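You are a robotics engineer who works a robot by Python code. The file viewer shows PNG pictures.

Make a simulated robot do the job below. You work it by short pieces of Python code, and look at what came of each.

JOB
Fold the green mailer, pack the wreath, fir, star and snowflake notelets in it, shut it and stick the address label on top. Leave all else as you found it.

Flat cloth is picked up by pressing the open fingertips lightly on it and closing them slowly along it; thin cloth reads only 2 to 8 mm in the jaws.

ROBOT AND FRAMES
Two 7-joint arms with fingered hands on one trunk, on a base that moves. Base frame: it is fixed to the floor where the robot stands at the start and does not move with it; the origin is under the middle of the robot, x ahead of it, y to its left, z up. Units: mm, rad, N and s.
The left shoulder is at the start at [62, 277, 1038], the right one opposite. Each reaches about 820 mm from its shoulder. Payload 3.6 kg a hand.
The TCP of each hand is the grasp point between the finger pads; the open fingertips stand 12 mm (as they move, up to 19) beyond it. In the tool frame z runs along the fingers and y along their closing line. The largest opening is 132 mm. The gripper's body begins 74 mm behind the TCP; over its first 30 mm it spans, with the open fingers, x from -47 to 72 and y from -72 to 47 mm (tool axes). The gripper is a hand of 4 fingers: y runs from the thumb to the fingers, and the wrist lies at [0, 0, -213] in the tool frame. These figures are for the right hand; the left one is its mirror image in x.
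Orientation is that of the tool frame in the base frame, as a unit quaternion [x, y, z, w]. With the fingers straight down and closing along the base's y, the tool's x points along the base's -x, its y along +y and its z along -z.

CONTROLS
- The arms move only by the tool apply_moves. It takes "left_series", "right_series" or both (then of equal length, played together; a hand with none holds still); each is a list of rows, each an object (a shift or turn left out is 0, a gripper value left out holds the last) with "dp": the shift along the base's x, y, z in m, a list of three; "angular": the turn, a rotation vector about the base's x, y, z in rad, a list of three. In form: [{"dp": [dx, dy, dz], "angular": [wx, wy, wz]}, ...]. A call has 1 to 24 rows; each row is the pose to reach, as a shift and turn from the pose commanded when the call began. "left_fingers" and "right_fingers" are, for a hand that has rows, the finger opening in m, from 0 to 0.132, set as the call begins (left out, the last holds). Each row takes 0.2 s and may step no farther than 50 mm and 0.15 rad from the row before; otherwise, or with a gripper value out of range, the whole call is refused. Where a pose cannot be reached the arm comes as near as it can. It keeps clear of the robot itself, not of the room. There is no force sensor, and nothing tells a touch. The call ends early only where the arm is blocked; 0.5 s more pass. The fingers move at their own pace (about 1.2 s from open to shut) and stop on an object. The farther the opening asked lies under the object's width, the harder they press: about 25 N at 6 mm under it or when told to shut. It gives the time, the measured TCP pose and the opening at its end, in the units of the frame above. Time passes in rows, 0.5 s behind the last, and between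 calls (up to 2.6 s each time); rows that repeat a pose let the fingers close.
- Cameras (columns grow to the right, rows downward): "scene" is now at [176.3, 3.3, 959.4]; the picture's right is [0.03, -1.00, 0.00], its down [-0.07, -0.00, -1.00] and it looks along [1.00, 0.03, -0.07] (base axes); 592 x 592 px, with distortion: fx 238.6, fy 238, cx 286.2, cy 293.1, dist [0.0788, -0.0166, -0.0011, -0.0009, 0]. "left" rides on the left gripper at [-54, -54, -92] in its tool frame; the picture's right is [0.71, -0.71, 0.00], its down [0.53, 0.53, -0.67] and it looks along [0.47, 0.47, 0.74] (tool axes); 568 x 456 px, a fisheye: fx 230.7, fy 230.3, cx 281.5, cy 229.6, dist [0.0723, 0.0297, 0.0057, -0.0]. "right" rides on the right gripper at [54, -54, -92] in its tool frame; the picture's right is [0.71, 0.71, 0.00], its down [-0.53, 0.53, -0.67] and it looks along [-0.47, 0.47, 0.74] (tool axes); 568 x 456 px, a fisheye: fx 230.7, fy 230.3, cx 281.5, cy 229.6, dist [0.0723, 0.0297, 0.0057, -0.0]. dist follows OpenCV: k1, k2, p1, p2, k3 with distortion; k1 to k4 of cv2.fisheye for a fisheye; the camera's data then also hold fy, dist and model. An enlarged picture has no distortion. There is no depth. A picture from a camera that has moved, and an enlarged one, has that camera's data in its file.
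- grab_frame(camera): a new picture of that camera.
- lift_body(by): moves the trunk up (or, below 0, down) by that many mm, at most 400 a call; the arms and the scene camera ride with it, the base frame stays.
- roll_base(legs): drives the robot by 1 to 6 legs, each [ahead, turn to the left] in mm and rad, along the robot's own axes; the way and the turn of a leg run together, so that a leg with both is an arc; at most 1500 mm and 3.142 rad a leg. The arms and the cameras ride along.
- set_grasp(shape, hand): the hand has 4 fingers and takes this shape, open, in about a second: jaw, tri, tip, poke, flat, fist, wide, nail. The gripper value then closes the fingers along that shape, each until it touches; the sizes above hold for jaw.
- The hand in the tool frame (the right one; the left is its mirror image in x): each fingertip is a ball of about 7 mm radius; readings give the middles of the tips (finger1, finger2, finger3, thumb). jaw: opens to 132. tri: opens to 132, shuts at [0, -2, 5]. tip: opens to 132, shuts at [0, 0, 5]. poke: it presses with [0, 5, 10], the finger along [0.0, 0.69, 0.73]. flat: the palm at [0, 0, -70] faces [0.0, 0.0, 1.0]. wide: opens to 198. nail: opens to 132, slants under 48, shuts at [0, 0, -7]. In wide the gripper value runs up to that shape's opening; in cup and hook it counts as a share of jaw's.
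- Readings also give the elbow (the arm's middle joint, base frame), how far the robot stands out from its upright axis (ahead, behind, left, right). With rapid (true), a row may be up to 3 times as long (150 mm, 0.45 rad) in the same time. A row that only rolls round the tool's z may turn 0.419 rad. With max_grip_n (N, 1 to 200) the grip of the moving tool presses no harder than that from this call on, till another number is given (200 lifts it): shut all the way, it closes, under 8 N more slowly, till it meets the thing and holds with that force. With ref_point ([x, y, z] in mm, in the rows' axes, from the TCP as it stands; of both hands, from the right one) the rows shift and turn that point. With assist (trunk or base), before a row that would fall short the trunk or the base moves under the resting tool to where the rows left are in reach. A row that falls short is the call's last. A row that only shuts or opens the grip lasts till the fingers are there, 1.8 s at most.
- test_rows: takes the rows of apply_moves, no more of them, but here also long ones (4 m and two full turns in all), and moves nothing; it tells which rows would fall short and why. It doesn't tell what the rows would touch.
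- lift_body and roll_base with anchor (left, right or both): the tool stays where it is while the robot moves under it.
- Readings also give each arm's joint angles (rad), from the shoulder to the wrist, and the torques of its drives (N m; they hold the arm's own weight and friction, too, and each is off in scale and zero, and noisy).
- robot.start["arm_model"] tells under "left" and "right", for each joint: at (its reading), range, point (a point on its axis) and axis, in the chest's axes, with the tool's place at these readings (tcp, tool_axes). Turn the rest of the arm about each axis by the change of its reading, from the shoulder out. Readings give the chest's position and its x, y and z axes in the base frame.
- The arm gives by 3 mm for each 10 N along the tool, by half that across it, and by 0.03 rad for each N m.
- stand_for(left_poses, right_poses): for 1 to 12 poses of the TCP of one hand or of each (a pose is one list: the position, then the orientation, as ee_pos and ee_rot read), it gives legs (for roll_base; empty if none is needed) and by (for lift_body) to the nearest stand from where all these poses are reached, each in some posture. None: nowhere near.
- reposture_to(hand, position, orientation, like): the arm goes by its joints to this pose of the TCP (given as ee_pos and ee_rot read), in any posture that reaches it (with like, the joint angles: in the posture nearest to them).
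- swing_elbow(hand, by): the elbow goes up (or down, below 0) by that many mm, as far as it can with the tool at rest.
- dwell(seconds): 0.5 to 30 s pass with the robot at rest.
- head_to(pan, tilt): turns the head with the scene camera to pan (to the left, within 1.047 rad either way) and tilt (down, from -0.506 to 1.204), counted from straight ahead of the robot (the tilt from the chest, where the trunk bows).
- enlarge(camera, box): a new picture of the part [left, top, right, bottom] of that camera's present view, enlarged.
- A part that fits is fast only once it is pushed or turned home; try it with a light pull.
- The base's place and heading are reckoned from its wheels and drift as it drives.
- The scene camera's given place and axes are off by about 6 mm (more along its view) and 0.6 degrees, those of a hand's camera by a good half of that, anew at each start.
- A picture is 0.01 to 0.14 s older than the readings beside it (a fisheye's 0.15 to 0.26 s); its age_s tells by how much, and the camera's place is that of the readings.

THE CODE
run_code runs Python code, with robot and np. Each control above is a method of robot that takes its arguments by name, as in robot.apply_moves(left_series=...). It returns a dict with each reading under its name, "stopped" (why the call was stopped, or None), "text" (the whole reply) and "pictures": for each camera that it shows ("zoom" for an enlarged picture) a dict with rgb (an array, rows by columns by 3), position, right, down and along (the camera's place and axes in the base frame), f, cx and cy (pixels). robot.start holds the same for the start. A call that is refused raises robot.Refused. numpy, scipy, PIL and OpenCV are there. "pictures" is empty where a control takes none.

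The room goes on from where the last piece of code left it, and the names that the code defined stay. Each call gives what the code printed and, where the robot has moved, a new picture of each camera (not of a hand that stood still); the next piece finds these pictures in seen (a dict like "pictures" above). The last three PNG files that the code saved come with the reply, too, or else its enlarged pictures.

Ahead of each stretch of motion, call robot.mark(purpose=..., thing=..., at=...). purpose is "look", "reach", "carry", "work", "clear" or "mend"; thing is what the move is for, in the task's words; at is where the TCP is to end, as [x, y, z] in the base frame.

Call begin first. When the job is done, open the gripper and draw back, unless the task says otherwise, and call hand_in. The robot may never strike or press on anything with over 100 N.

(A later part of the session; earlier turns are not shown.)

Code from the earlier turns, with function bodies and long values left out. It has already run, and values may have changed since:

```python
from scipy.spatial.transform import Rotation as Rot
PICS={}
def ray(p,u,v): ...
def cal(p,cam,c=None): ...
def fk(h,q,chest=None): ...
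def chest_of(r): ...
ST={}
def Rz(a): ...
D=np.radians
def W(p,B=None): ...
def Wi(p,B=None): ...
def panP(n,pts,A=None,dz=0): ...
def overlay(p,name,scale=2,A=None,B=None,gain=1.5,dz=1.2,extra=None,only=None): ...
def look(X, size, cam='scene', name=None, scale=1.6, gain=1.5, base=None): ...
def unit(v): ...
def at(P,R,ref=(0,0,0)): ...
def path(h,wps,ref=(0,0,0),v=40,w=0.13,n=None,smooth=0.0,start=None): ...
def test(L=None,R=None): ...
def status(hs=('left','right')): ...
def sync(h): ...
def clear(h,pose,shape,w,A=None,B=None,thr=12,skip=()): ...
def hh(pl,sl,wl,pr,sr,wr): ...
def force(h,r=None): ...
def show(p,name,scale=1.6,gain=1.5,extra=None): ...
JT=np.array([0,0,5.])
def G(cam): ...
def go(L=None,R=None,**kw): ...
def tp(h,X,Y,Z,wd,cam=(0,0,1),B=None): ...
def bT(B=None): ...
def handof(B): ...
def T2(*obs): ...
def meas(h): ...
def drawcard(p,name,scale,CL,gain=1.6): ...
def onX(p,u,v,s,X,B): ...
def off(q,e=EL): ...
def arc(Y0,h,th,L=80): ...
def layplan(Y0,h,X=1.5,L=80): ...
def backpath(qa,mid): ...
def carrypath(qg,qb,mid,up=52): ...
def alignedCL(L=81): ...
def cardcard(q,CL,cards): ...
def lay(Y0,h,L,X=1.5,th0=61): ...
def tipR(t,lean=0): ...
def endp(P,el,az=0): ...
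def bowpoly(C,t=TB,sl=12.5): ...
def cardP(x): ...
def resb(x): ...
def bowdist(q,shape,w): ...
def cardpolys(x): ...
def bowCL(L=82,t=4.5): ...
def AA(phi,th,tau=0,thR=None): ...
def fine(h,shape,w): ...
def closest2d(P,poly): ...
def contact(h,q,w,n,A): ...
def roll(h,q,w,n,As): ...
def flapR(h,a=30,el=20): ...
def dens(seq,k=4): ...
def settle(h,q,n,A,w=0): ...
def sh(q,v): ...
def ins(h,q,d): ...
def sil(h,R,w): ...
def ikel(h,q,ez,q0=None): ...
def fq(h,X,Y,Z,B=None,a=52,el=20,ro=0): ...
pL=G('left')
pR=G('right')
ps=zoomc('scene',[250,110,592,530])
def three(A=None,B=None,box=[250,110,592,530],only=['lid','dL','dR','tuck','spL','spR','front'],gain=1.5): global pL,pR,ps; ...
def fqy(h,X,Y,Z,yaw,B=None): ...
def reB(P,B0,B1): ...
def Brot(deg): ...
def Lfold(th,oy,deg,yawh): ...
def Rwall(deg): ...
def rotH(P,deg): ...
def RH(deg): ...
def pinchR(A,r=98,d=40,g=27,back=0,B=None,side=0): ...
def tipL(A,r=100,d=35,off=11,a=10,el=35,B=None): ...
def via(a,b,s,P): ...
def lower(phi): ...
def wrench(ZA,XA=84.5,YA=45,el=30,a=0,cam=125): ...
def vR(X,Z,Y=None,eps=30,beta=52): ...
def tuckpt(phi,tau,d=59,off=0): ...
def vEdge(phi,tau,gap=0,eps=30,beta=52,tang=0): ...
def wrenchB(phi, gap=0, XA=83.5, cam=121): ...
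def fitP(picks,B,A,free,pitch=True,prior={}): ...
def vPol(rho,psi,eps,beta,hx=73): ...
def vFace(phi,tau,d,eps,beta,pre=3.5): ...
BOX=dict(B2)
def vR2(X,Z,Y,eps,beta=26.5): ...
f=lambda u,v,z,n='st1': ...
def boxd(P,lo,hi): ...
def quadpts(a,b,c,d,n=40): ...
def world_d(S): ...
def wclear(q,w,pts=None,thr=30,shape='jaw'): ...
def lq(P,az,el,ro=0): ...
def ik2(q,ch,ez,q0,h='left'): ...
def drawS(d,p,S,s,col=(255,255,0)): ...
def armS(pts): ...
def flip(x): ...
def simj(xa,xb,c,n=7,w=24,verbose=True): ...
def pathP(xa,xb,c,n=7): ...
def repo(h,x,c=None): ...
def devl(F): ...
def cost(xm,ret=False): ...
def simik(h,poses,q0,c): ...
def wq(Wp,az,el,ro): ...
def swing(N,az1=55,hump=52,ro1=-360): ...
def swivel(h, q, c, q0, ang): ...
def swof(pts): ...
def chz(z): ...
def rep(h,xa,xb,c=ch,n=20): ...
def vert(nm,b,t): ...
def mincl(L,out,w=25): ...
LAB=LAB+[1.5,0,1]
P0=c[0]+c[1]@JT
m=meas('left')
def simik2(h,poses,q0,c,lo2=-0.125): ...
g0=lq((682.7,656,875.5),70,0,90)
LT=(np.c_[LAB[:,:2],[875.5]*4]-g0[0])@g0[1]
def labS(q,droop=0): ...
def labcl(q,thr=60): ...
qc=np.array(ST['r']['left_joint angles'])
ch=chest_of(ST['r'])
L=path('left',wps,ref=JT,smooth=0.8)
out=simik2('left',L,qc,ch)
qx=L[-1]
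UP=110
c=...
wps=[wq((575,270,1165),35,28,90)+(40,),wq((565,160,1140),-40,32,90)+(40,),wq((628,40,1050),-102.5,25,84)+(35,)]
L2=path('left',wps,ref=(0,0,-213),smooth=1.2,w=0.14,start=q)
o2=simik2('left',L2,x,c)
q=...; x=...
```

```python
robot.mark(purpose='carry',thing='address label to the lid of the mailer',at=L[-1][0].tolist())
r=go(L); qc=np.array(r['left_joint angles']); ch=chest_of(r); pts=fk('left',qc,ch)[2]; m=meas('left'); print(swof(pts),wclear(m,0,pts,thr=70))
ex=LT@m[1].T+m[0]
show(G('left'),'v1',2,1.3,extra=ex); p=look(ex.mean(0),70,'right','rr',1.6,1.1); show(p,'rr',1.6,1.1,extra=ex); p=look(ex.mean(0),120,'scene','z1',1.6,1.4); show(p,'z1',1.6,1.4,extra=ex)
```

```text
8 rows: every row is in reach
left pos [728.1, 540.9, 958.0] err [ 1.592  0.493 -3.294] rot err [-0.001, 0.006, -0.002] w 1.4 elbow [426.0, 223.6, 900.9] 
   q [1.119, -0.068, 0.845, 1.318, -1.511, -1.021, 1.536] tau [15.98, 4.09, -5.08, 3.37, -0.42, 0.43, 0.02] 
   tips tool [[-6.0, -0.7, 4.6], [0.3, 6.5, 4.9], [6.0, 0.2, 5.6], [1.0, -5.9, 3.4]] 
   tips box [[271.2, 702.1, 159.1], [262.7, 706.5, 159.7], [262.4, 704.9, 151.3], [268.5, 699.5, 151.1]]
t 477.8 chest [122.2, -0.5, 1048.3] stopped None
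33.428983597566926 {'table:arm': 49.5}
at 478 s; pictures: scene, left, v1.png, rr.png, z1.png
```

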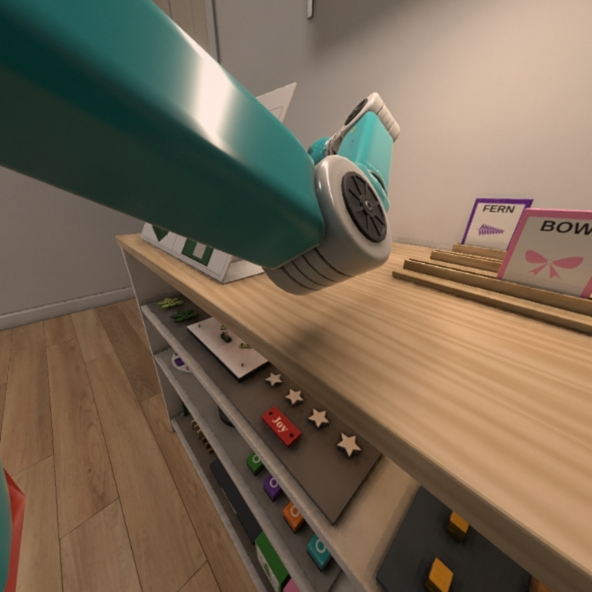

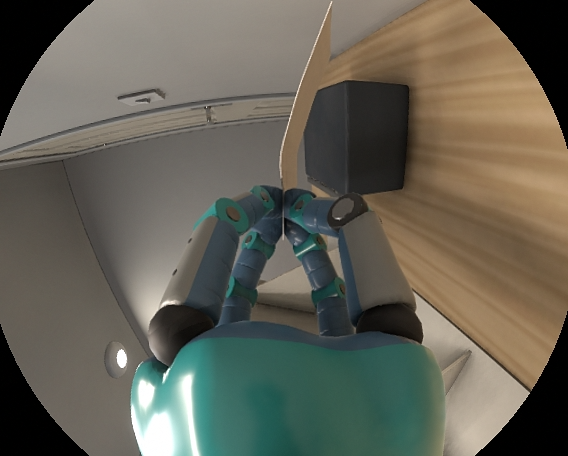

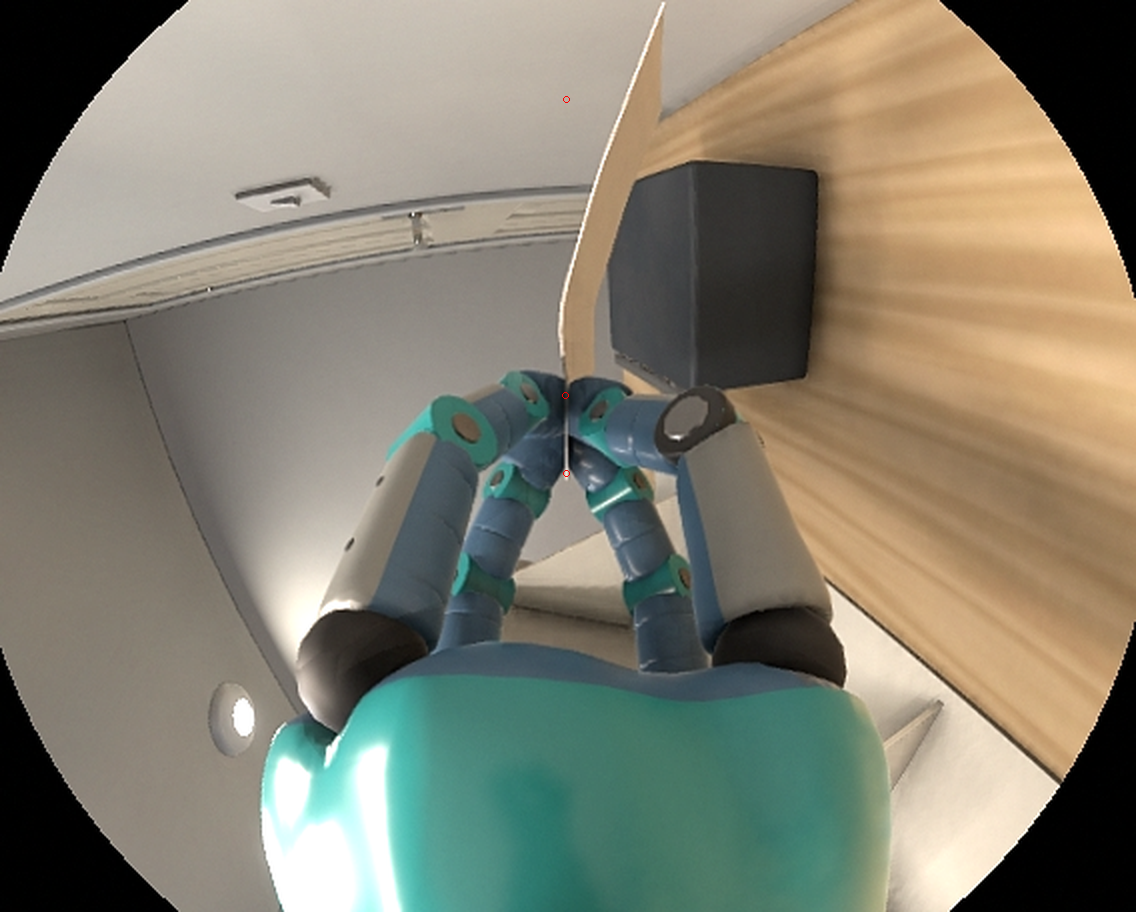

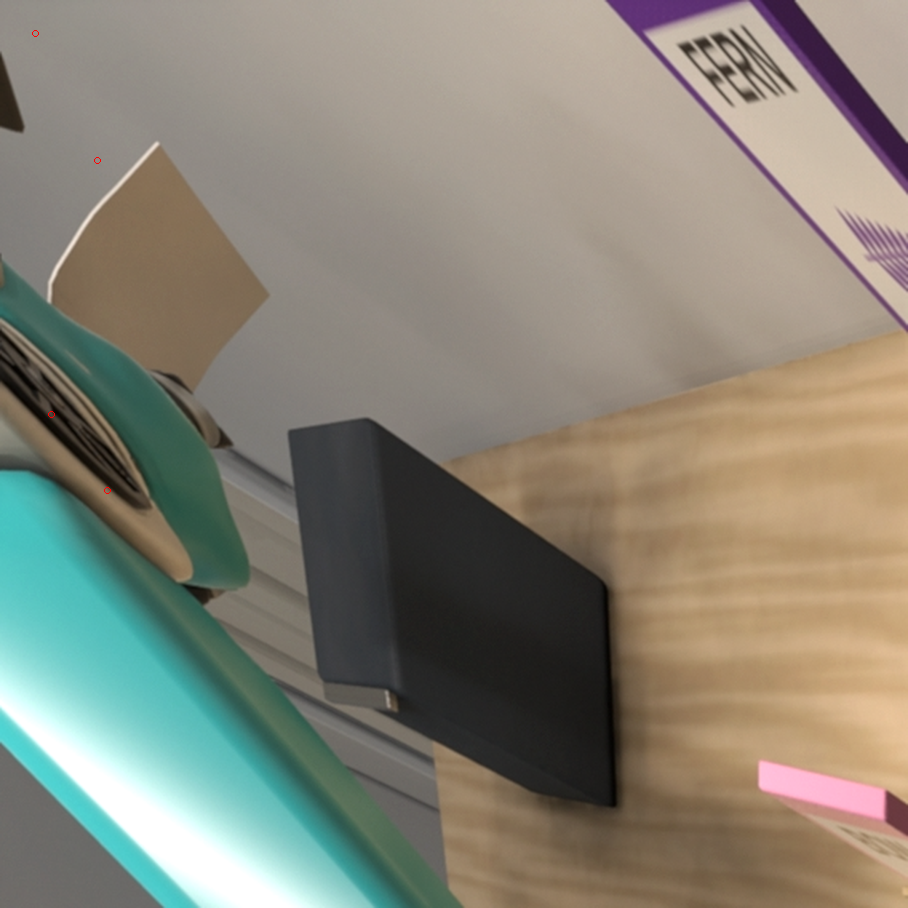

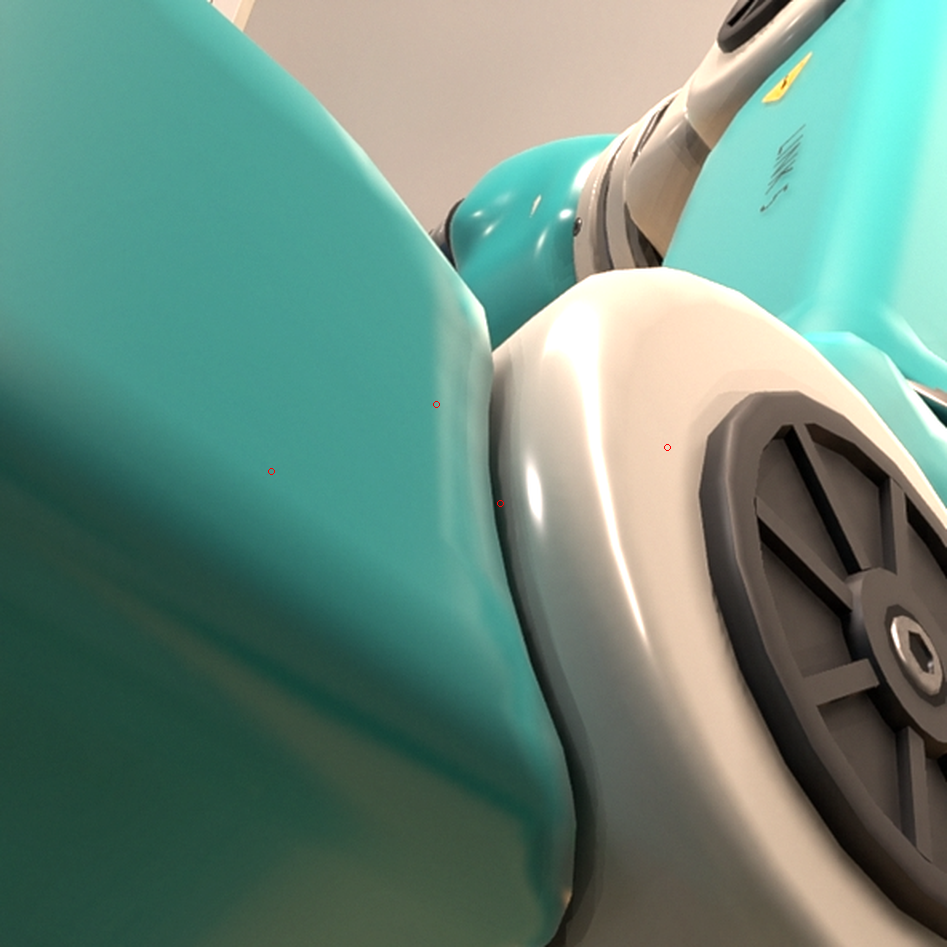

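```python
pl=G('left'); pr=cal(PICS['rr'],'right')
fR,e1=T2((pl,664,3,2),(pr,158,144,1.6)); fL,e2=T2((pl,661,120,2),(pr,269,296,1.6)); print(fR,e1,fL,e2,np.linalg.norm(fR-fL)); print(ex.round(1))
LT0=LT.copy(); LT=LT.copy(); LT[1]=(fR-m[0])@m[1]; LT[2]=(fL-m[0])@m[1]; print(LT.round(1))
robot.mark(purpose='carry',thing='address label to the lid of the mailer',at=(m[0]+[0,0,UP]).tolist())
r=robot.lift_body(by=float(UP)); ST['r']=r; print(r['stopped'],r['text'].split('\n')[0]); sync('left'); sync('right'); status()
qc=np.array(r['left_joint angles']); ch=chest_of(r); pts=fk('left',qc,ch)[2]; print(swof(pts),wclear(meas('left'),0,pts,thr=70))
```

```text
[827.843 531.451 930.163] [0.1, 0.1] [824.07  601.816 897.603] [1.6, 1.6] 77.62460504103505
[[720.5 535.1 960.2]
 [834.1 535.5 949.9]
 [831.5 609.  931.3]
 [718.1 608.5 941.6]]
[[  3.8   3.8  -8.2]
 [-54.7 -83.8  28.4]
 [-26.7 -76.1 100.4]
 [ 21.5  21.5  63.3]]
None time: 479.7
left pos [730.1, 540.5, 1067.6] err [0. 0. 0.] rot err [0.0, 0.0, 0.0] w 1.1 elbow [412.3, 270.5, 1004.4] 
   q [0.995, 0.059, 0.588, 1.236, -1.33, -1.185, 1.614] tau [16.72, 4.58, -3.49, 4.37, -0.49, 0.32, -0.02] 
   tips tool [[-6.0, -0.7, 4.6], [0.3, 6.5, 4.9], [6.0, 0.2, 5.6], [1.0, -5.9, 3.4]] 
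   tips box [[273.1, 701.5, 268.7], [264.6, 705.8, 269.2], [264.3, 704.3, 260.9], [270.5, 698.9, 260.7]]
right pos [528.8, -293.2, 1070.0] err [0. 0. 0.] rot err [0.0, 0.0, 0.0] w 0.0 elbow [246.0, -576.9, 1126.5] 
   q [0.531, 1.36, -0.117, 2.164, 1.695, -1.281, 2.948] tau [10.15, 11.17, 7.15, -1.42, 0.17, 0.4, -0.07] 
   tips tool [[4.3, 0.5, 4.7], [0.0, 4.1, 3.8], [-6.4, 0.0, 4.3], [-0.7, -5.4, 4.8]] 
   tips box [[-23.0, -107.9, 265.1], [-28.3, -107.9, 263.2], [-31.2, -101.0, 264.8], [-24.1, -100.9, 268.3]]
t 479.7 chest [110.4, 0.4, 1158.8] stopped None
17.825689282165097 {'card:arm': 44.9}
at 480 s; pictures: scene, right, left
```

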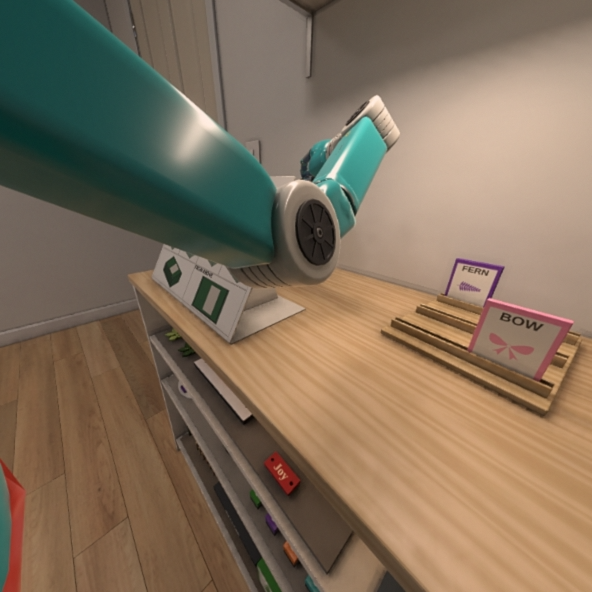

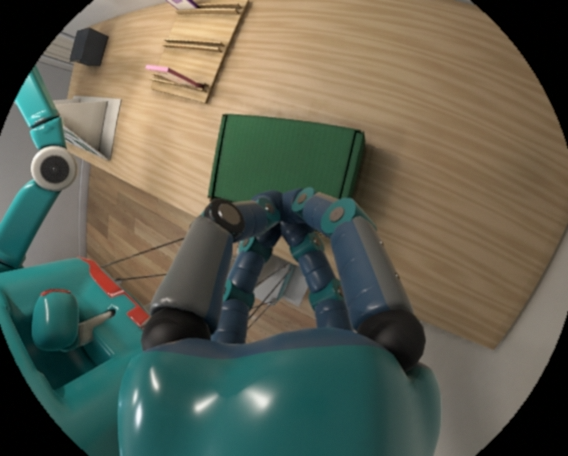

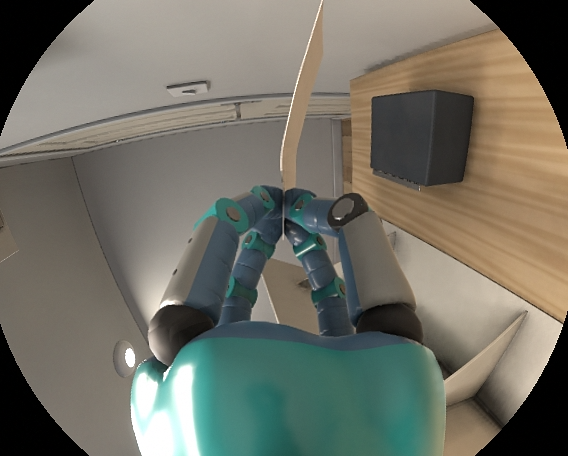

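```python
pb=cal(PICS['boxs'],'scene'); show(pb,'v0',1.6,1.6)
overlay(dict(pb,rgb=pb['rgb'].astype(float)),'v0',1.6,A=AA(-2,87,85),only=['lid','front','spL','spR'],dz=1.2)
pr=look(W([0,0,65]),190,'right','boxr',1.6,1.6); overlay(dict(pr,rgb=pr['rgb'].astype(float)),'v1',1.6,A=AA(-2,87,85),only=['lid','front','spL','spR'],dz=1.2)
pl_=cal(PICS['boxl'],'left'); overlay(dict(pl_,rgb=pl_['rgb'].astype(float)),'v2',1.6,A=AA(-2,87,85),only=['lid','front','spL','spR'],dz=1.2)
qr=np.array(ST['r']['right_joint angles'])
def rv(X,Y,Z,tilt=0,camaz=0,taz=-120):
    wd=[np.sin(D(tilt))*np.cos(D(taz)),np.sin(D(tilt))*np.sin(D(taz)),np.cos(D(tilt))]; return tp('right',X,Y,Z,wd,cam=(np.cos(D(camaz)),np.sin(D(camaz)),0))
for tilt,camaz in ((15,0),(15,-45),(15,-90),(0,0),(0,-90),(15,45)):
    q=rv(-30,-70,150,tilt,camaz); R=path('right',[q],ref=JT,v=30); x,p_=simik('right',R,qr,ch)[-1]; print(tilt,camaz,len(R),x.round(2),p_[3].round(),p_[5].round())
```

```text
15 0 5 [ 0.81  1.12 -0.62  2.07  1.47 -1.57  3.26] [ 324. -527. 1094.] [ 500. -308. 1162.]
15 -45 8 [ 0.8   1.11 -0.6   2.07  1.46 -1.58  4.02] [ 324. -526. 1090.] [ 500. -308. 1162.]
15 -90 14 [ 0.79  1.09 -0.57  2.07  1.45 -1.61  4.79] [ 324. -524. 1083.] [ 500. -308. 1162.]
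0 0 6 [ 1.    1.01 -0.78  1.99  1.44 -1.8   3.34] [ 368. -493. 1106.] [ 523. -257. 1169.]
0 -90 14 [ 0.95  0.96 -0.7   1.99  1.4  -1.87  4.89] [ 368. -487. 1088.] [ 523. -257. 1169.]
15 45 6 [ 0.81  1.11 -0.61  2.07  1.46 -1.57  2.47] [ 324. -527. 1092.] [ 500. -308. 1162.]
at 480 s; pictures: boxr.png, v1.png, v2.png
```

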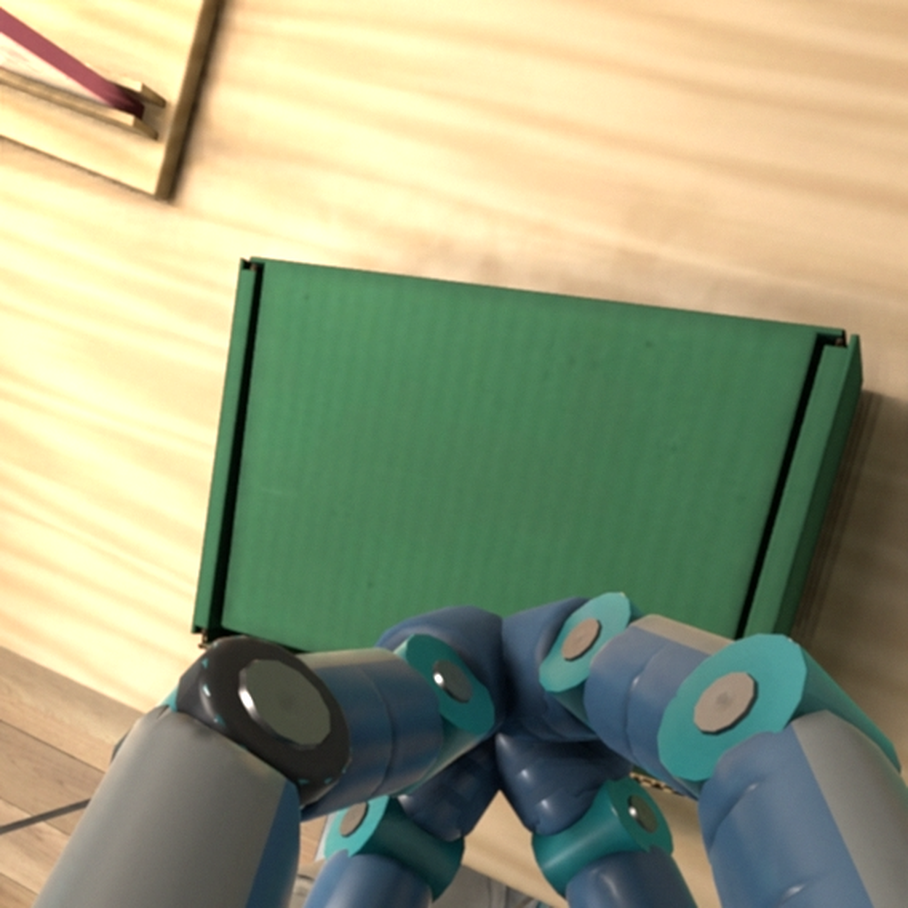

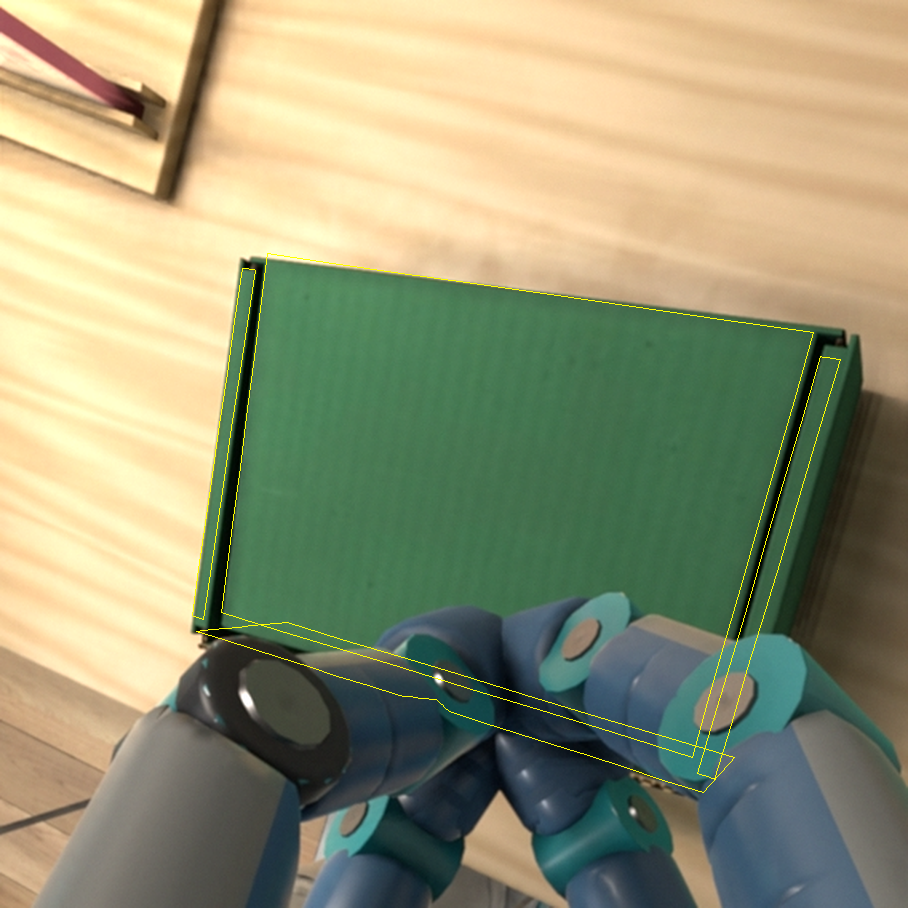

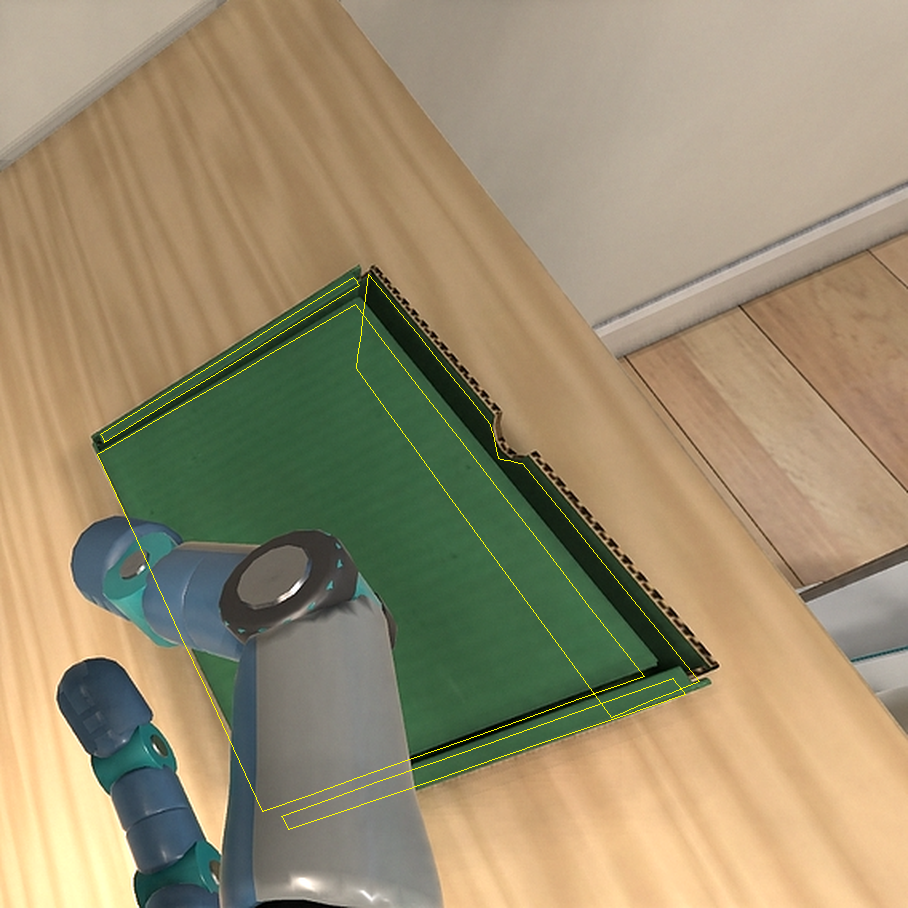

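```python
picks=[(pr,264,261,1.6,'lid',[137.4,102.8],-1.2),(pr,817,333,1.6,'lid',[137.4,-102.8],-1.2),(pr,222,627,1.6,'lid',[276,102.8],-1.2),(pl_,361,298,1.6,'lid',[276,-102.8],-1.2),(pl_,660,662,1.6,'lid',[276,102.8],-1.2),(pl_,98,452,1.6,'lid',[137.4,-102.8],-1.2)]
B2,B3,A2=fitP(picks,BOX,AA(-1,87,85),['lid'],pitch=False); BOX=dict(B2); ASH=AA(-1,87,85)
print(panP('lid',[[137.4,0],[276,0]],A2,-1.3).round(1))
LU=unit((LT0[1]-LT0[0])+(LT0[2]-LT0[3])); LV=unit((LT0[3]-LT0[0])+(LT0[2]-LT0[1])); LV=unit(LV-LU*(LU@LV)); LC=LT0.mean(0); print('pinch u,v',(JT-LT0[0])@LU,(JT-LT0[0])@LV)
def labq(X,Y,Z,a,b,yaw=0):
    # pinch point at box X,Y,Z; label's length along -X; a: far long edge down, b: far end down
    Rb=bT()[0]@Rz(D(yaw)); Rflat=np.c_[[-1,0,0],[0,-1,0],[0,0,1.]]@np.c_[LU,LV,np.cross(LU,LV)].T
    return at(W([X,Y,Z]),Rb@Rot.from_rotvec([D(a),-D(b),0]).as_matrix()@Rflat,JT)
hov=labq(46,4,140,22,-8); print(Wi(LT@hov[1].T+hov[0]).round(1),hov[0]-213*hov[1][:,2])
wps=[wq((575,270,1175),35,26,88)+(40,),wq((565,160,1150),-40,28,84)+(40,),hov+(35,)]
L=path('left',wps,ref=(0,0,-213),smooth=1.2,w=0.14); o2=simik2('left',L,qc,ch,lo2=-0.07)
Rr=path('right',[rv(-30,-105,205,15,45)],ref=JT,v=12); R=[ST['cmd_right']]*(len(L)-len(Rr))+Rr
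for q,qR_,(x,p_) in list(zip(L,R,o2))[1::2]+[(L[-1],R[-1],o2[-1])]: print((q[0]+q[1]@JT).round(),x.round(2),round(swof(p_)),p_[3].round(),wclear(q,0,p_,thr=60),labcl(q,70),hh(q,'jaw',0,qR_,'jaw',0))
test(L,R)
```

```text
{'x': 541.751, 'y': -185.5, 'z': 801.3, 'yaw': 0.128} pitch 0.0 {'lid': np.float64(94.4)} phi -2.3 [1.4 1.6 1.  2.1 1.1 1. ]
[[ 74.3   0.   66.7]
 [-64.1   0.   61.1]]
pinch u,v 9.40481077191303 10.675183105900857
[[ 55.6  14.1 142.7]
 [-55.8  18.  138.3]
 [-59.2 -47.4  96.6]
 [ 54.  -56.  114.4]] [ 637.178   25.46  1008.679]
[ 740.  486. 1071.] [ 0.96 -0.07  0.58  1.47 -1.1  -1.15  1.3 ] 21 [399. 233. 989.] {} {'wall': 52} (550.6, 'body', 'th')
[ 743.  415. 1074.] [ 0.88 -0.07  0.41  1.65 -0.78 -1.31  1.11] 14 [384. 234. 970.] {} {'wall': 49} (516.9, 'body', 'th')
[ 751.  341. 1073.] [ 0.84 -0.07  0.3   1.74 -0.54 -1.39  1.01] 9 [377. 233. 961.] {} {'wall': 47} (489.0, 'body', 'th')
[ 763.  265. 1067.] [ 0.82 -0.07  0.21  1.74 -0.31 -1.39  0.93] 6 [372. 232. 957.] {} {'wall': 50} (450.1, 'cam', 'th')
[ 761.  187. 1060.] [ 0.8  -0.07  0.13  1.74 -0.08 -1.38  0.84] 3 [369. 231. 954.] {} {} (392.1, 'cam', 'th')
[ 745.  111. 1053.] [ 0.8  -0.07  0.05  1.72  0.15 -1.38  0.75] 0 [367. 229. 952.] {} {} (339.3, 'cam', 'th')
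[ 719.   39. 1042.] [ 0.79 -0.07 -0.03  1.68  0.38 -1.36  0.65] -3 [365. 228. 951.] {} {} (294.4, 'cam', 'th')
[ 692.  -33. 1019.] [ 0.79 -0.07 -0.12  1.56  0.63 -1.27  0.53] -6 [365. 225. 951.] {} {} (255.4, 'cam', 'th')
[661. -95. 991.] [ 0.83 -0.07 -0.21  1.38  0.92 -1.19  0.33] -10 [371. 220. 958.] {} {} (214.1, 'f1', 'th')
[ 625. -143.  965.] [ 0.9  -0.07 -0.31  1.14  1.25 -1.16  0.06] -16 [383. 212. 975.] {} {} (163.8, 'f1', 'th')
[ 587. -176.  941.] [ 1.05 -0.07 -0.49  0.8   1.69 -1.19 -0.29] -29 [ 403.  196. 1011.] {'bow:body': 54.5} {} (124.3, 'f1', 'th')
[ 587. -176.  941.] [ 1.05 -0.07 -0.49  0.8   1.69 -1.19 -0.29] -29 [ 403.  196. 1011.] {'bow:body': 54.5} {} (124.3, 'f1', 'th')
22 rows: every row is in reach
at 480 s; pictures: scene
```

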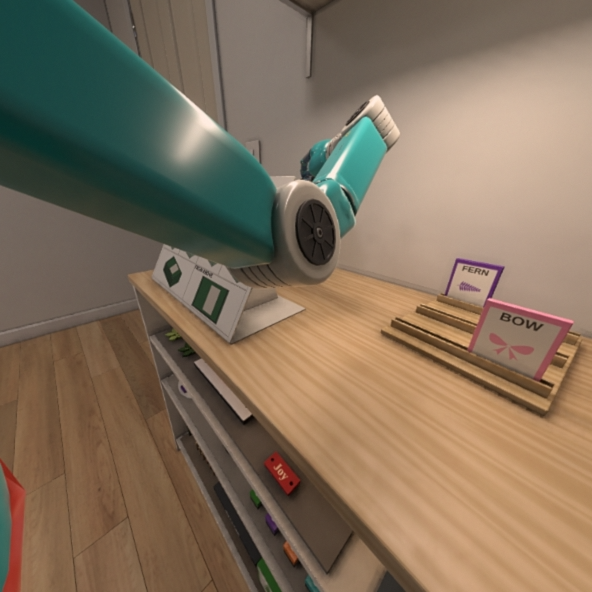

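```python
robot.mark(purpose='carry',thing='address label to the lid of the mailer',at=hov[0].tolist())
r=go(L,R)
robot.mark(purpose='look',thing='address label over the lid',at=hov[0].tolist())
r=robot.head_to(pan=-0.35,tilt=0.55); ST['r']=r
m=meas('left'); ex=LT@m[1].T+m[0]; print(Wi(ex).round(1))
def views(ex=None,size=(230,260,200),names=('o1','o2','o3'),c=(0,-10,80),ov=True):
    global ps,pL,pR
    ps=look(W(c),size[0],'scene'); pL=G('left'); pR=look(W(c),size[2],'right')
    for n,p,s,gn in zip(names,(ps,pL,pR),(1.8,2,1.8),(1.5,1.2,1.2)): overlay(dict(p,rgb=p['rgb'].astype(float)),n,s,A=AA(-2.3,87,85),gain=gn,only=['lid'] if ov else [],dz=-1.3,extra=ex)
views(ex)
```

```text
22 rows: every row is in reach
left pos [585.6, -169.6, 946.1] err [-2.42   1.456  3.255] rot err [-0.007, 0.003, 0.001] w 0.5 elbow [389.9, 182.6, 997.9] 
   q [0.986, -0.154, -0.278, 0.848, 1.447, -1.297, -0.265] tau [15.14, -1.64, -0.49, 4.38, 0.56, 0.0, 0.01] 
   tips tool [[-6.0, -0.7, 4.6], [0.3, 6.5, 4.9], [6.0, 0.2, 5.6], [1.0, -5.9, 3.4]] 
   tips box [[40.1, 6.0, 148.1], [48.9, 2.9, 146.1], [47.1, 5.5, 138.2], [40.4, 9.9, 140.2]]
right pos [524.9, -295.7, 1012.5] err [ 0.018 -1.038  1.37 ] rot err [0.002, -0.001, -0.002] w 0.0 elbow [315.4, -543.4, 1122.9] 
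   q [0.841, 1.215, -0.48, 2.03, 1.62, -1.66, 2.375] tau [13.12, 8.53, 6.65, -0.91, 0.18, 0.23, -0.07] 
   tips tool [[4.3, 0.5, 4.7], [0.0, 4.1, 3.8], [-6.4, 0.0, 4.3], [-0.7, -5.4, 4.8]] 
   tips box [[-25.9, -106.7, 207.1], [-30.2, -110.3, 206.6], [-36.5, -106.0, 206.2], [-30.9, -100.8, 207.7]]
t 484.6 chest [111.4, -0.2, 1159.9] stopped None
[[ 53.4  15.8 146.1]
 [-58.   19.5 142.3]
 [-61.6 -46.1 100.9]
 [ 51.7 -54.5 118.1]]
at 486 s; pictures: scene, right, left, o1.png, o2.png, o3.png
```

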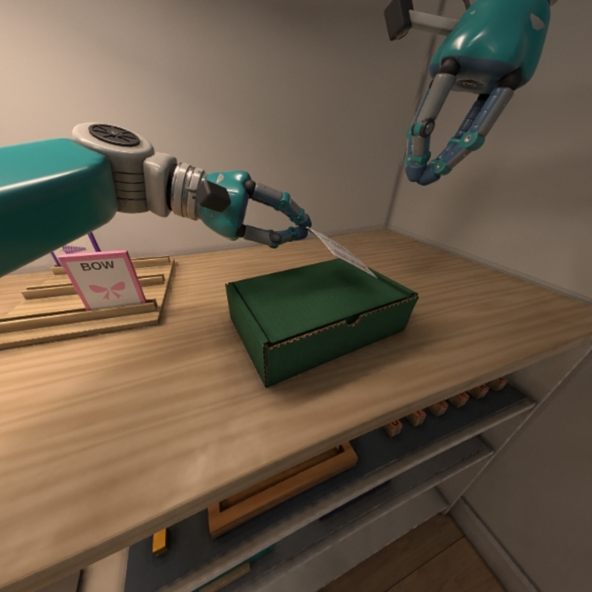

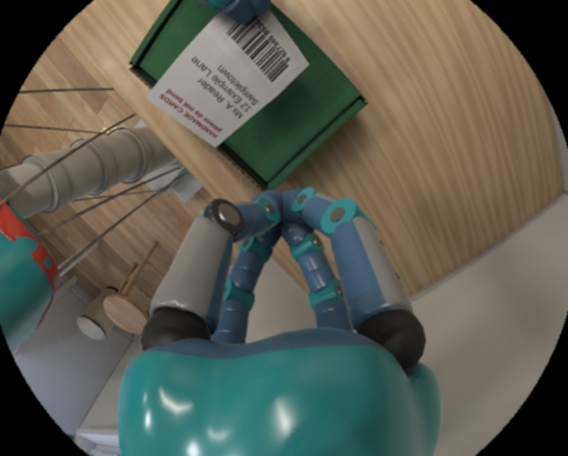

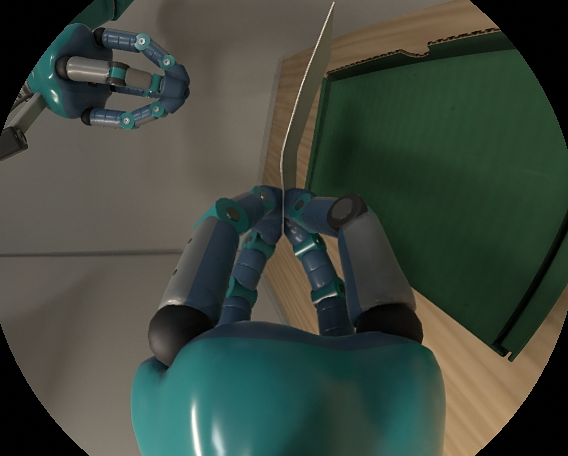

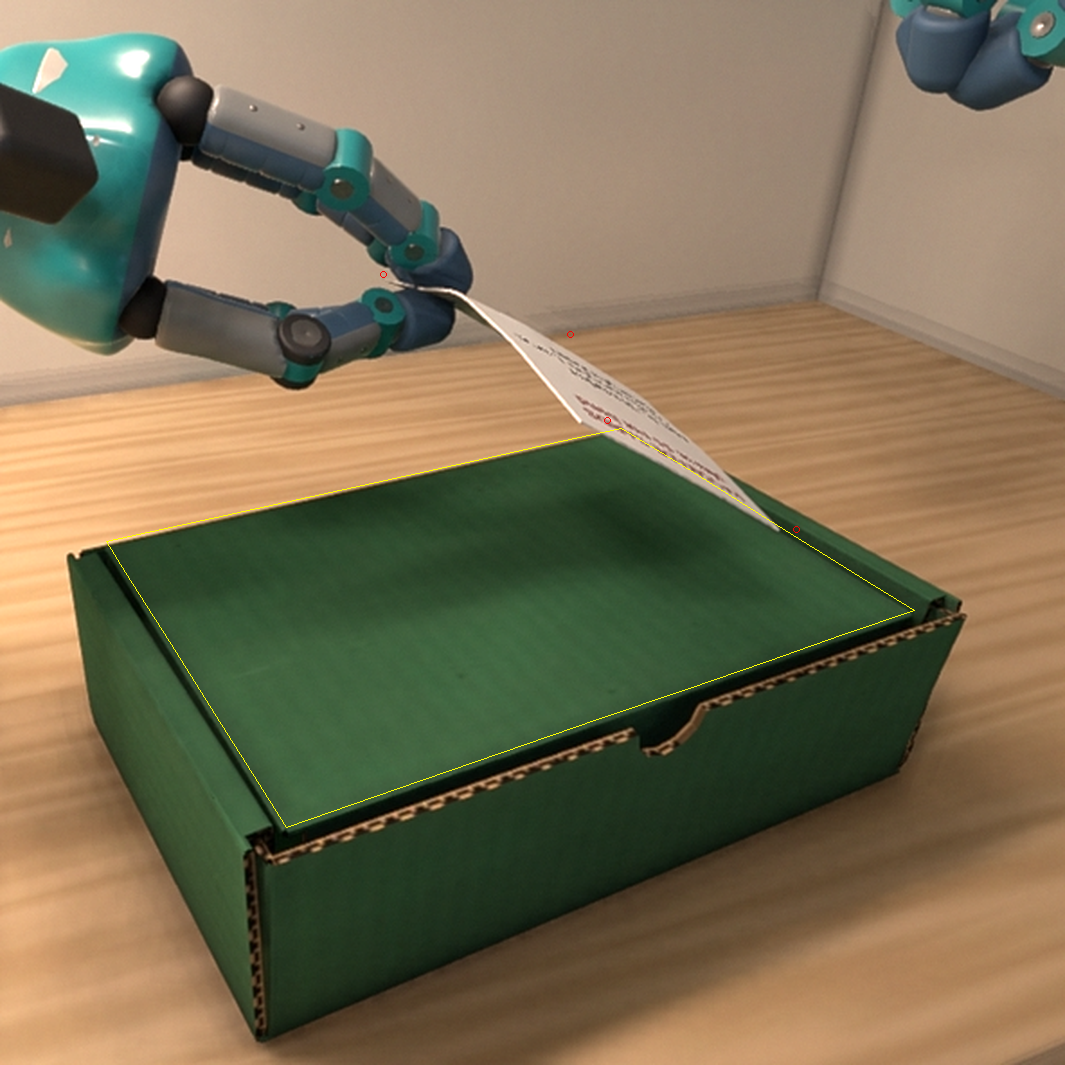

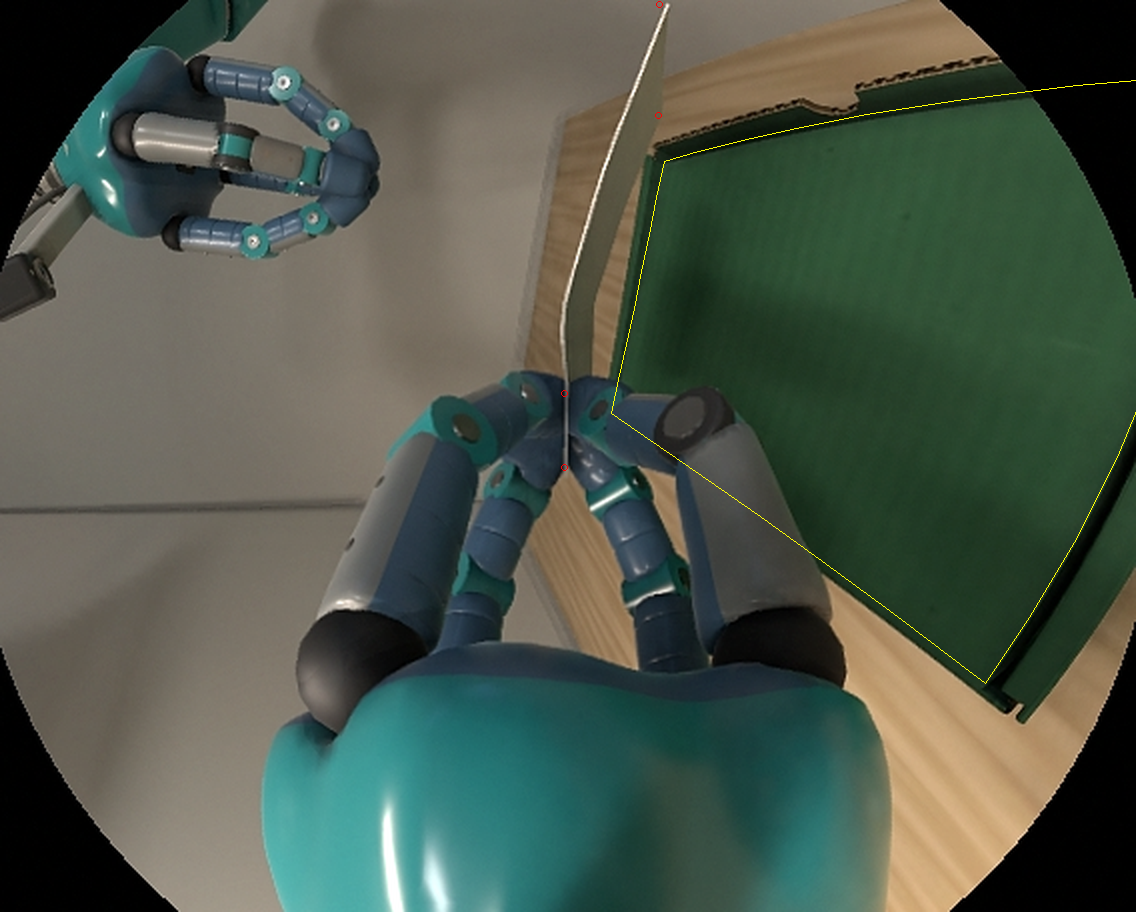

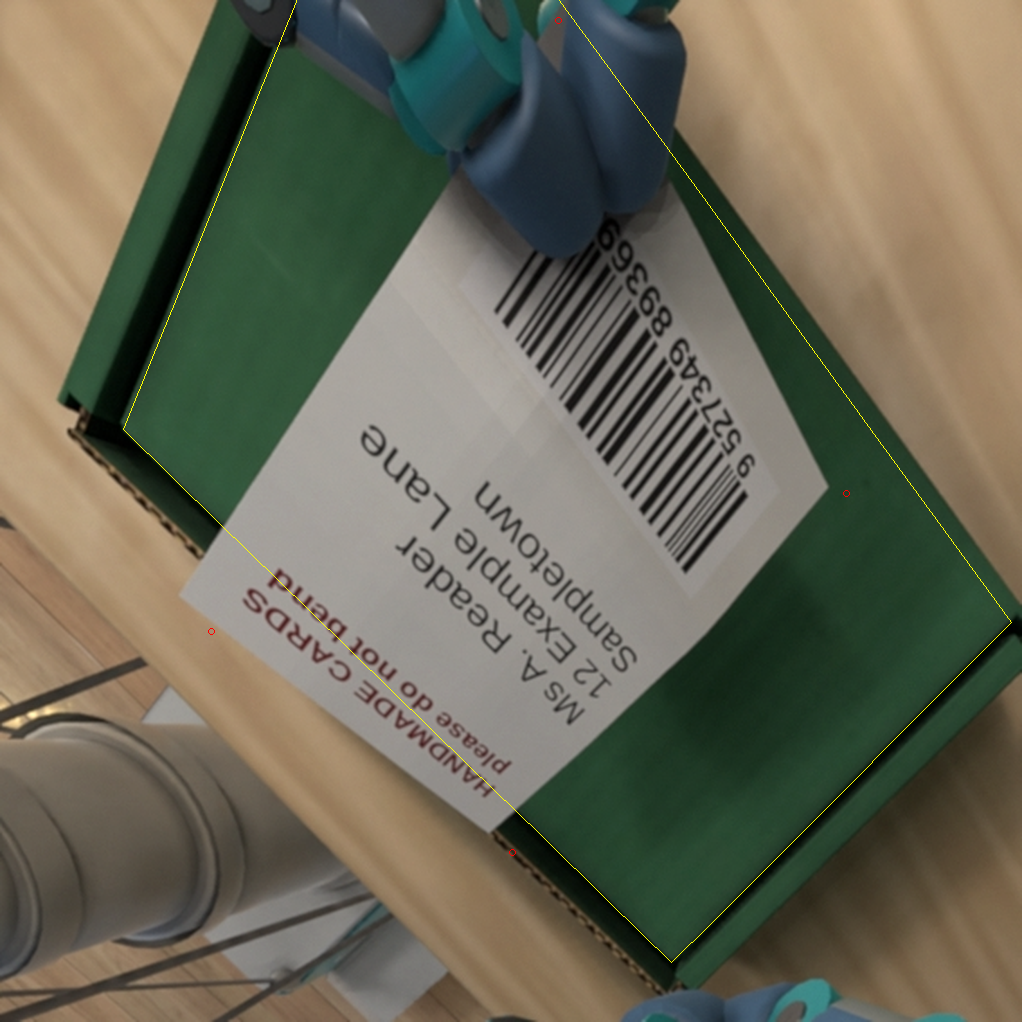

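```python
fR,e=T2((ps,581,422,1.8),(pL,667,4,2),(pR,180,595,1.8)); print('farR',Wi(fR).round(1),e)
fL,e=T2((ps,779,529,1.8),(pR,489,833,1.8)); print('farL',Wi(fL).round(1),e,np.linalg.norm(fL-fR))
nR=ex[0]
o,d=ray(pR,(829+.5)/1.8-.5,(488+.5)/1.8-.5)
for z in (108,112,116,120):
    P=o+d*(801.3+z-o[2])/d[2]; print('nearL',Wi(P).round(1),np.linalg.norm(P-nR).round(1),np.linalg.norm(P-fL).round(1))
print('nearR',Wi(T2((ps,385,279,1.8),(pL,566,468,2))[0]).round(1),np.linalg.norm(nR-fR))
pk=[(ps,108,545,1.8,'lid',[137.4,102.8],-1.2),(ps,287,829,1.8,'lid',[276,102.8],-1.2),(ps,915,611,1.8,'lid',[276,-102.8],-1.2),(pR,123,424,1.8,'lid',[276,102.8],-1.2),(pR,670,960,1.8,'lid',[276,-102.8],-1.2),(pR,1012,620,1.8,'lid',[137.4,-102.8],-1.2),(pL,665,161,2,'lid',[276,-102.8],-1.2),(pL,988,684,2,'lid',[137.4,102.8],-1.2)]
_=fitP(pk,BOX,AA(-2.3,87,85),['lid'],pitch=False)
p=look(W([0,0,120]),200,'left','z2',1.6,1.3)
```

```text
farR [-55.9  25.6 143.3] [0.9, 1.1, 1.0]
farL [-61.8 -38.7 102.9] [0.2, 0.2] 76.14947599514055
nearL [ 51.6 -50.  108. ] 76.1 114.0
nearL [ 50.8 -50.5 112. ] 74.6 113.6
nearL [ 50.1 -51.  116. ] 73.3 113.3
nearL [ 49.4 -51.5 120. ] 72.3 113.2
nearR [ 54.   14.9 144.8] 109.75922878248544
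{'x': 541.721, 'y': -185.123, 'z': 801.3, 'yaw': 0.127} pitch 0.0 {'lid': np.float64(94.5)} phi -2.4 [1.2 0.6 0.5 1.  0.8 0.5 0.1 0.3]
at 486 s; pictures: z2.png
```

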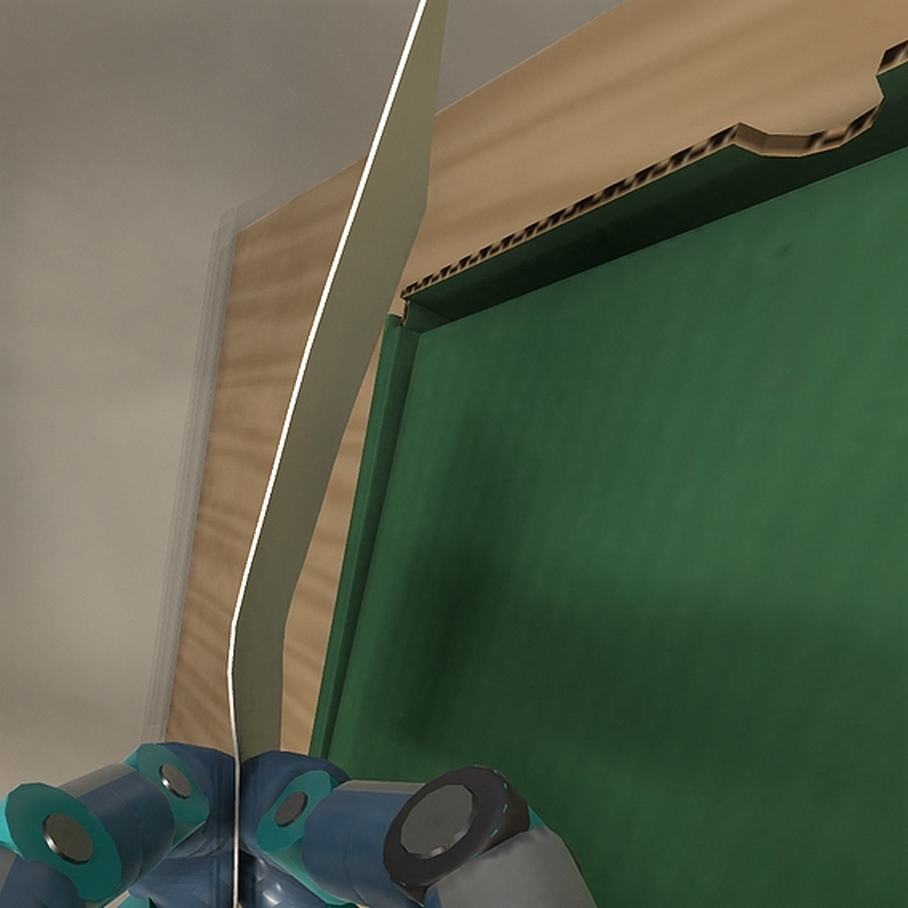

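```python
m=meas('left'); LT=np.array([W([54,14.9,144.8]),fR,fL,W([51,-50.3,110])]); LT=(LT-m[0])@m[1]; print(LT.round(1))
err=m[0]-ST['cmd_left'][0]; ASH=AA(-2.3,87,85)
lidZ=lambda X: 66.7-(74.3-X)*0.0405
XC,YC=4.5,-19
q=labq(0,0,0,22,0); rel=Wi(LT@q[1].T+q[0]); print(rel.round(1))
t1=np.array([XC-57.1,YC-38.1,lidZ(XC-57.1)])-rel[2]; print('touch',t1.round(1))
Q1=labq(*t1,22,0); Q2=labq(XC+47,YC+22.5,lidZ(51)+20,27,4)
for q in (Q1,Q2): print(clear('left',q,'jaw',0,ASH,thr=15),clear('left',q,'jaw',16,ASH,thr=8),wclear(q,0,thr=40))
L=path('left',[labq(t1[0],t1[1],t1[2]+8,22,0)+(8,),Q1+(4,),Q2+(6,)],ref=JT,smooth=0.3,start=m)
for q in L: print(Wi(q[0]+q[1]@JT).round(1),Wi(LT[2]@q[1].T+q[0]).round(1))
Lc=[(q[0]-err*[1,1,0.6],q[1]) for q in L]; qc=np.array(ST['r']['left_joint angles']); ch=chest_of(ST['r']); x,p_=simik('left',Lc,qc,ch)[-1]; print(x.round(2),wclear(L[-1],0,p_,thr=40))
Rr=path('right',[rv(-22,-62,125,15,45)],ref=JT,v=14); print(len(Rr),len(L),hh(L[-1],'jaw',0,Rr[-1],'jaw',0),hh(L[-1],'jaw',0,rv(-25,-38,68,15,45),'jaw',0))
```

```text
[[  5.2   4.1  -7.2]
 [-53.9 -84.5  21.9]
 [-28.  -78.6  93.3]
 [ 28.1  15.2  62.3]]
[[  10.2    9.     2.8]
 [ -98.1   22.8  -14.2]
 [-100.   -41.3  -55.3]
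 [  10.4  -56.1  -32.5]]
touch [ 47.4 -15.8 116.9]
{} {} {}
{'back:f3': 4.6, 'lid:f3': 4.6, 'lid:th': 8.2} {'back:f3': -0.5, 'lid:f3': -0.5, 'lid:th': 4.1} {'bow:body': 36.8}
[ 44.8  -0.2 138.4] [-59.5 -43.7  93.8]
[ 45.7  -6.1 133.3] [-57.1 -48.7  84.6]
[ 46.7 -11.9 128.2] [-54.4 -53.7  75.6]
[ 47.3 -15.7 123.6] [-52.6 -57.   68.3]
[ 47.4 -15.8 119.6] [-52.6 -57.1  64.3]
[ 47.6 -14.8 115.4] [-52.2 -55.9  59.6]
[ 48.2 -11.9 110.5] [-51.1 -51.9  53.1]
[ 48.9  -8.8 105.5] [-49.9 -47.8  46.5]
[ 49.5  -5.7 100.6] [-48.7 -43.7  40. ]
[50.2 -2.6 95.6] [-47.4 -39.5  33.5]
[50.8  0.4 90.7] [-46.1 -35.4  26.9]
[51.5  3.5 85.8] [-44.9 -31.2  20.5]
[ 1.06 -0.17 -0.33  0.63  1.38 -1.23 -0.53] {'bow:body': 36.8}
7 12 (81.3, 'f1', 'th') (49.5, 'f1', 'cam')
at 486 s; pictures: none, as the robot has not moved
```

```python
Rr=path('right',[rv(-22,-62,125,15,45)],ref=JT,n=len(Lc),smooth=0.5)
robot.mark(purpose='carry',thing='address label: lay it on the lid',at=Lc[-1][0].tolist())
r=go(Lc,Rr); print(force('left'))
TG=np.array([W([XC+sx*57.1,YC+sy*38.1,lidZ(XC+sx*57.1)+0.5]) for sx,sy in ((1,1),(-1,1),(-1,-1),(1,-1))])
views(TG,size=(200,0,260),c=(0,-15,70))
```

```text
12 rows: every row is in reach
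left pos [593.8, -172.7, 889.7] err [-2.001 -0.231  2.462] rot err [0.001, 0.004, -0.007] w 0.6 elbow [404.8, 178.4, 1016.1] 
   q [1.077, -0.113, -0.513, 0.66, 1.569, -1.176, -0.499] tau [14.74, 0.17, 0.43, 4.07, 0.44, -0.09, 0.08] 
   tips tool [[-6.0, -0.7, 4.6], [0.3, 6.5, 4.9], [6.0, 0.2, 5.6], [1.0, -5.9, 3.4]] 
   tips box [[47.1, 2.0, 90.1], [56.0, -1.5, 89.7], [55.9, 1.9, 81.8], [49.2, 6.5, 82.8]]
right pos [527.3, -252.9, 932.3] err [-0.035 -1.907  1.17 ] rot err [0.002, 0.001, -0.004] w 0.0 elbow [323.9, -522.8, 1076.8] 
   q [0.771, 1.068, -0.625, 2.051, 1.4, -1.557, 2.443] tau [12.31, 8.26, 7.29, -0.15, 0.09, 0.3, -0.08] 
   tips tool [[4.3, 0.5, 4.7], [0.0, 4.1, 3.8], [-6.4, 0.0, 4.3], [-0.7, -5.4, 4.8]] 
   tips box [[-18.1, -64.6, 126.9], [-22.4, -68.1, 126.4], [-28.7, -63.9, 126.0], [-23.0, -58.6, 127.5]]
t 489.3 chest [111.8, -0.5, 1159.7] stopped None
[1.36  1.659 0.292]
at 489 s; pictures: scene, right, left, o1.png, o2.png, o3.png
```

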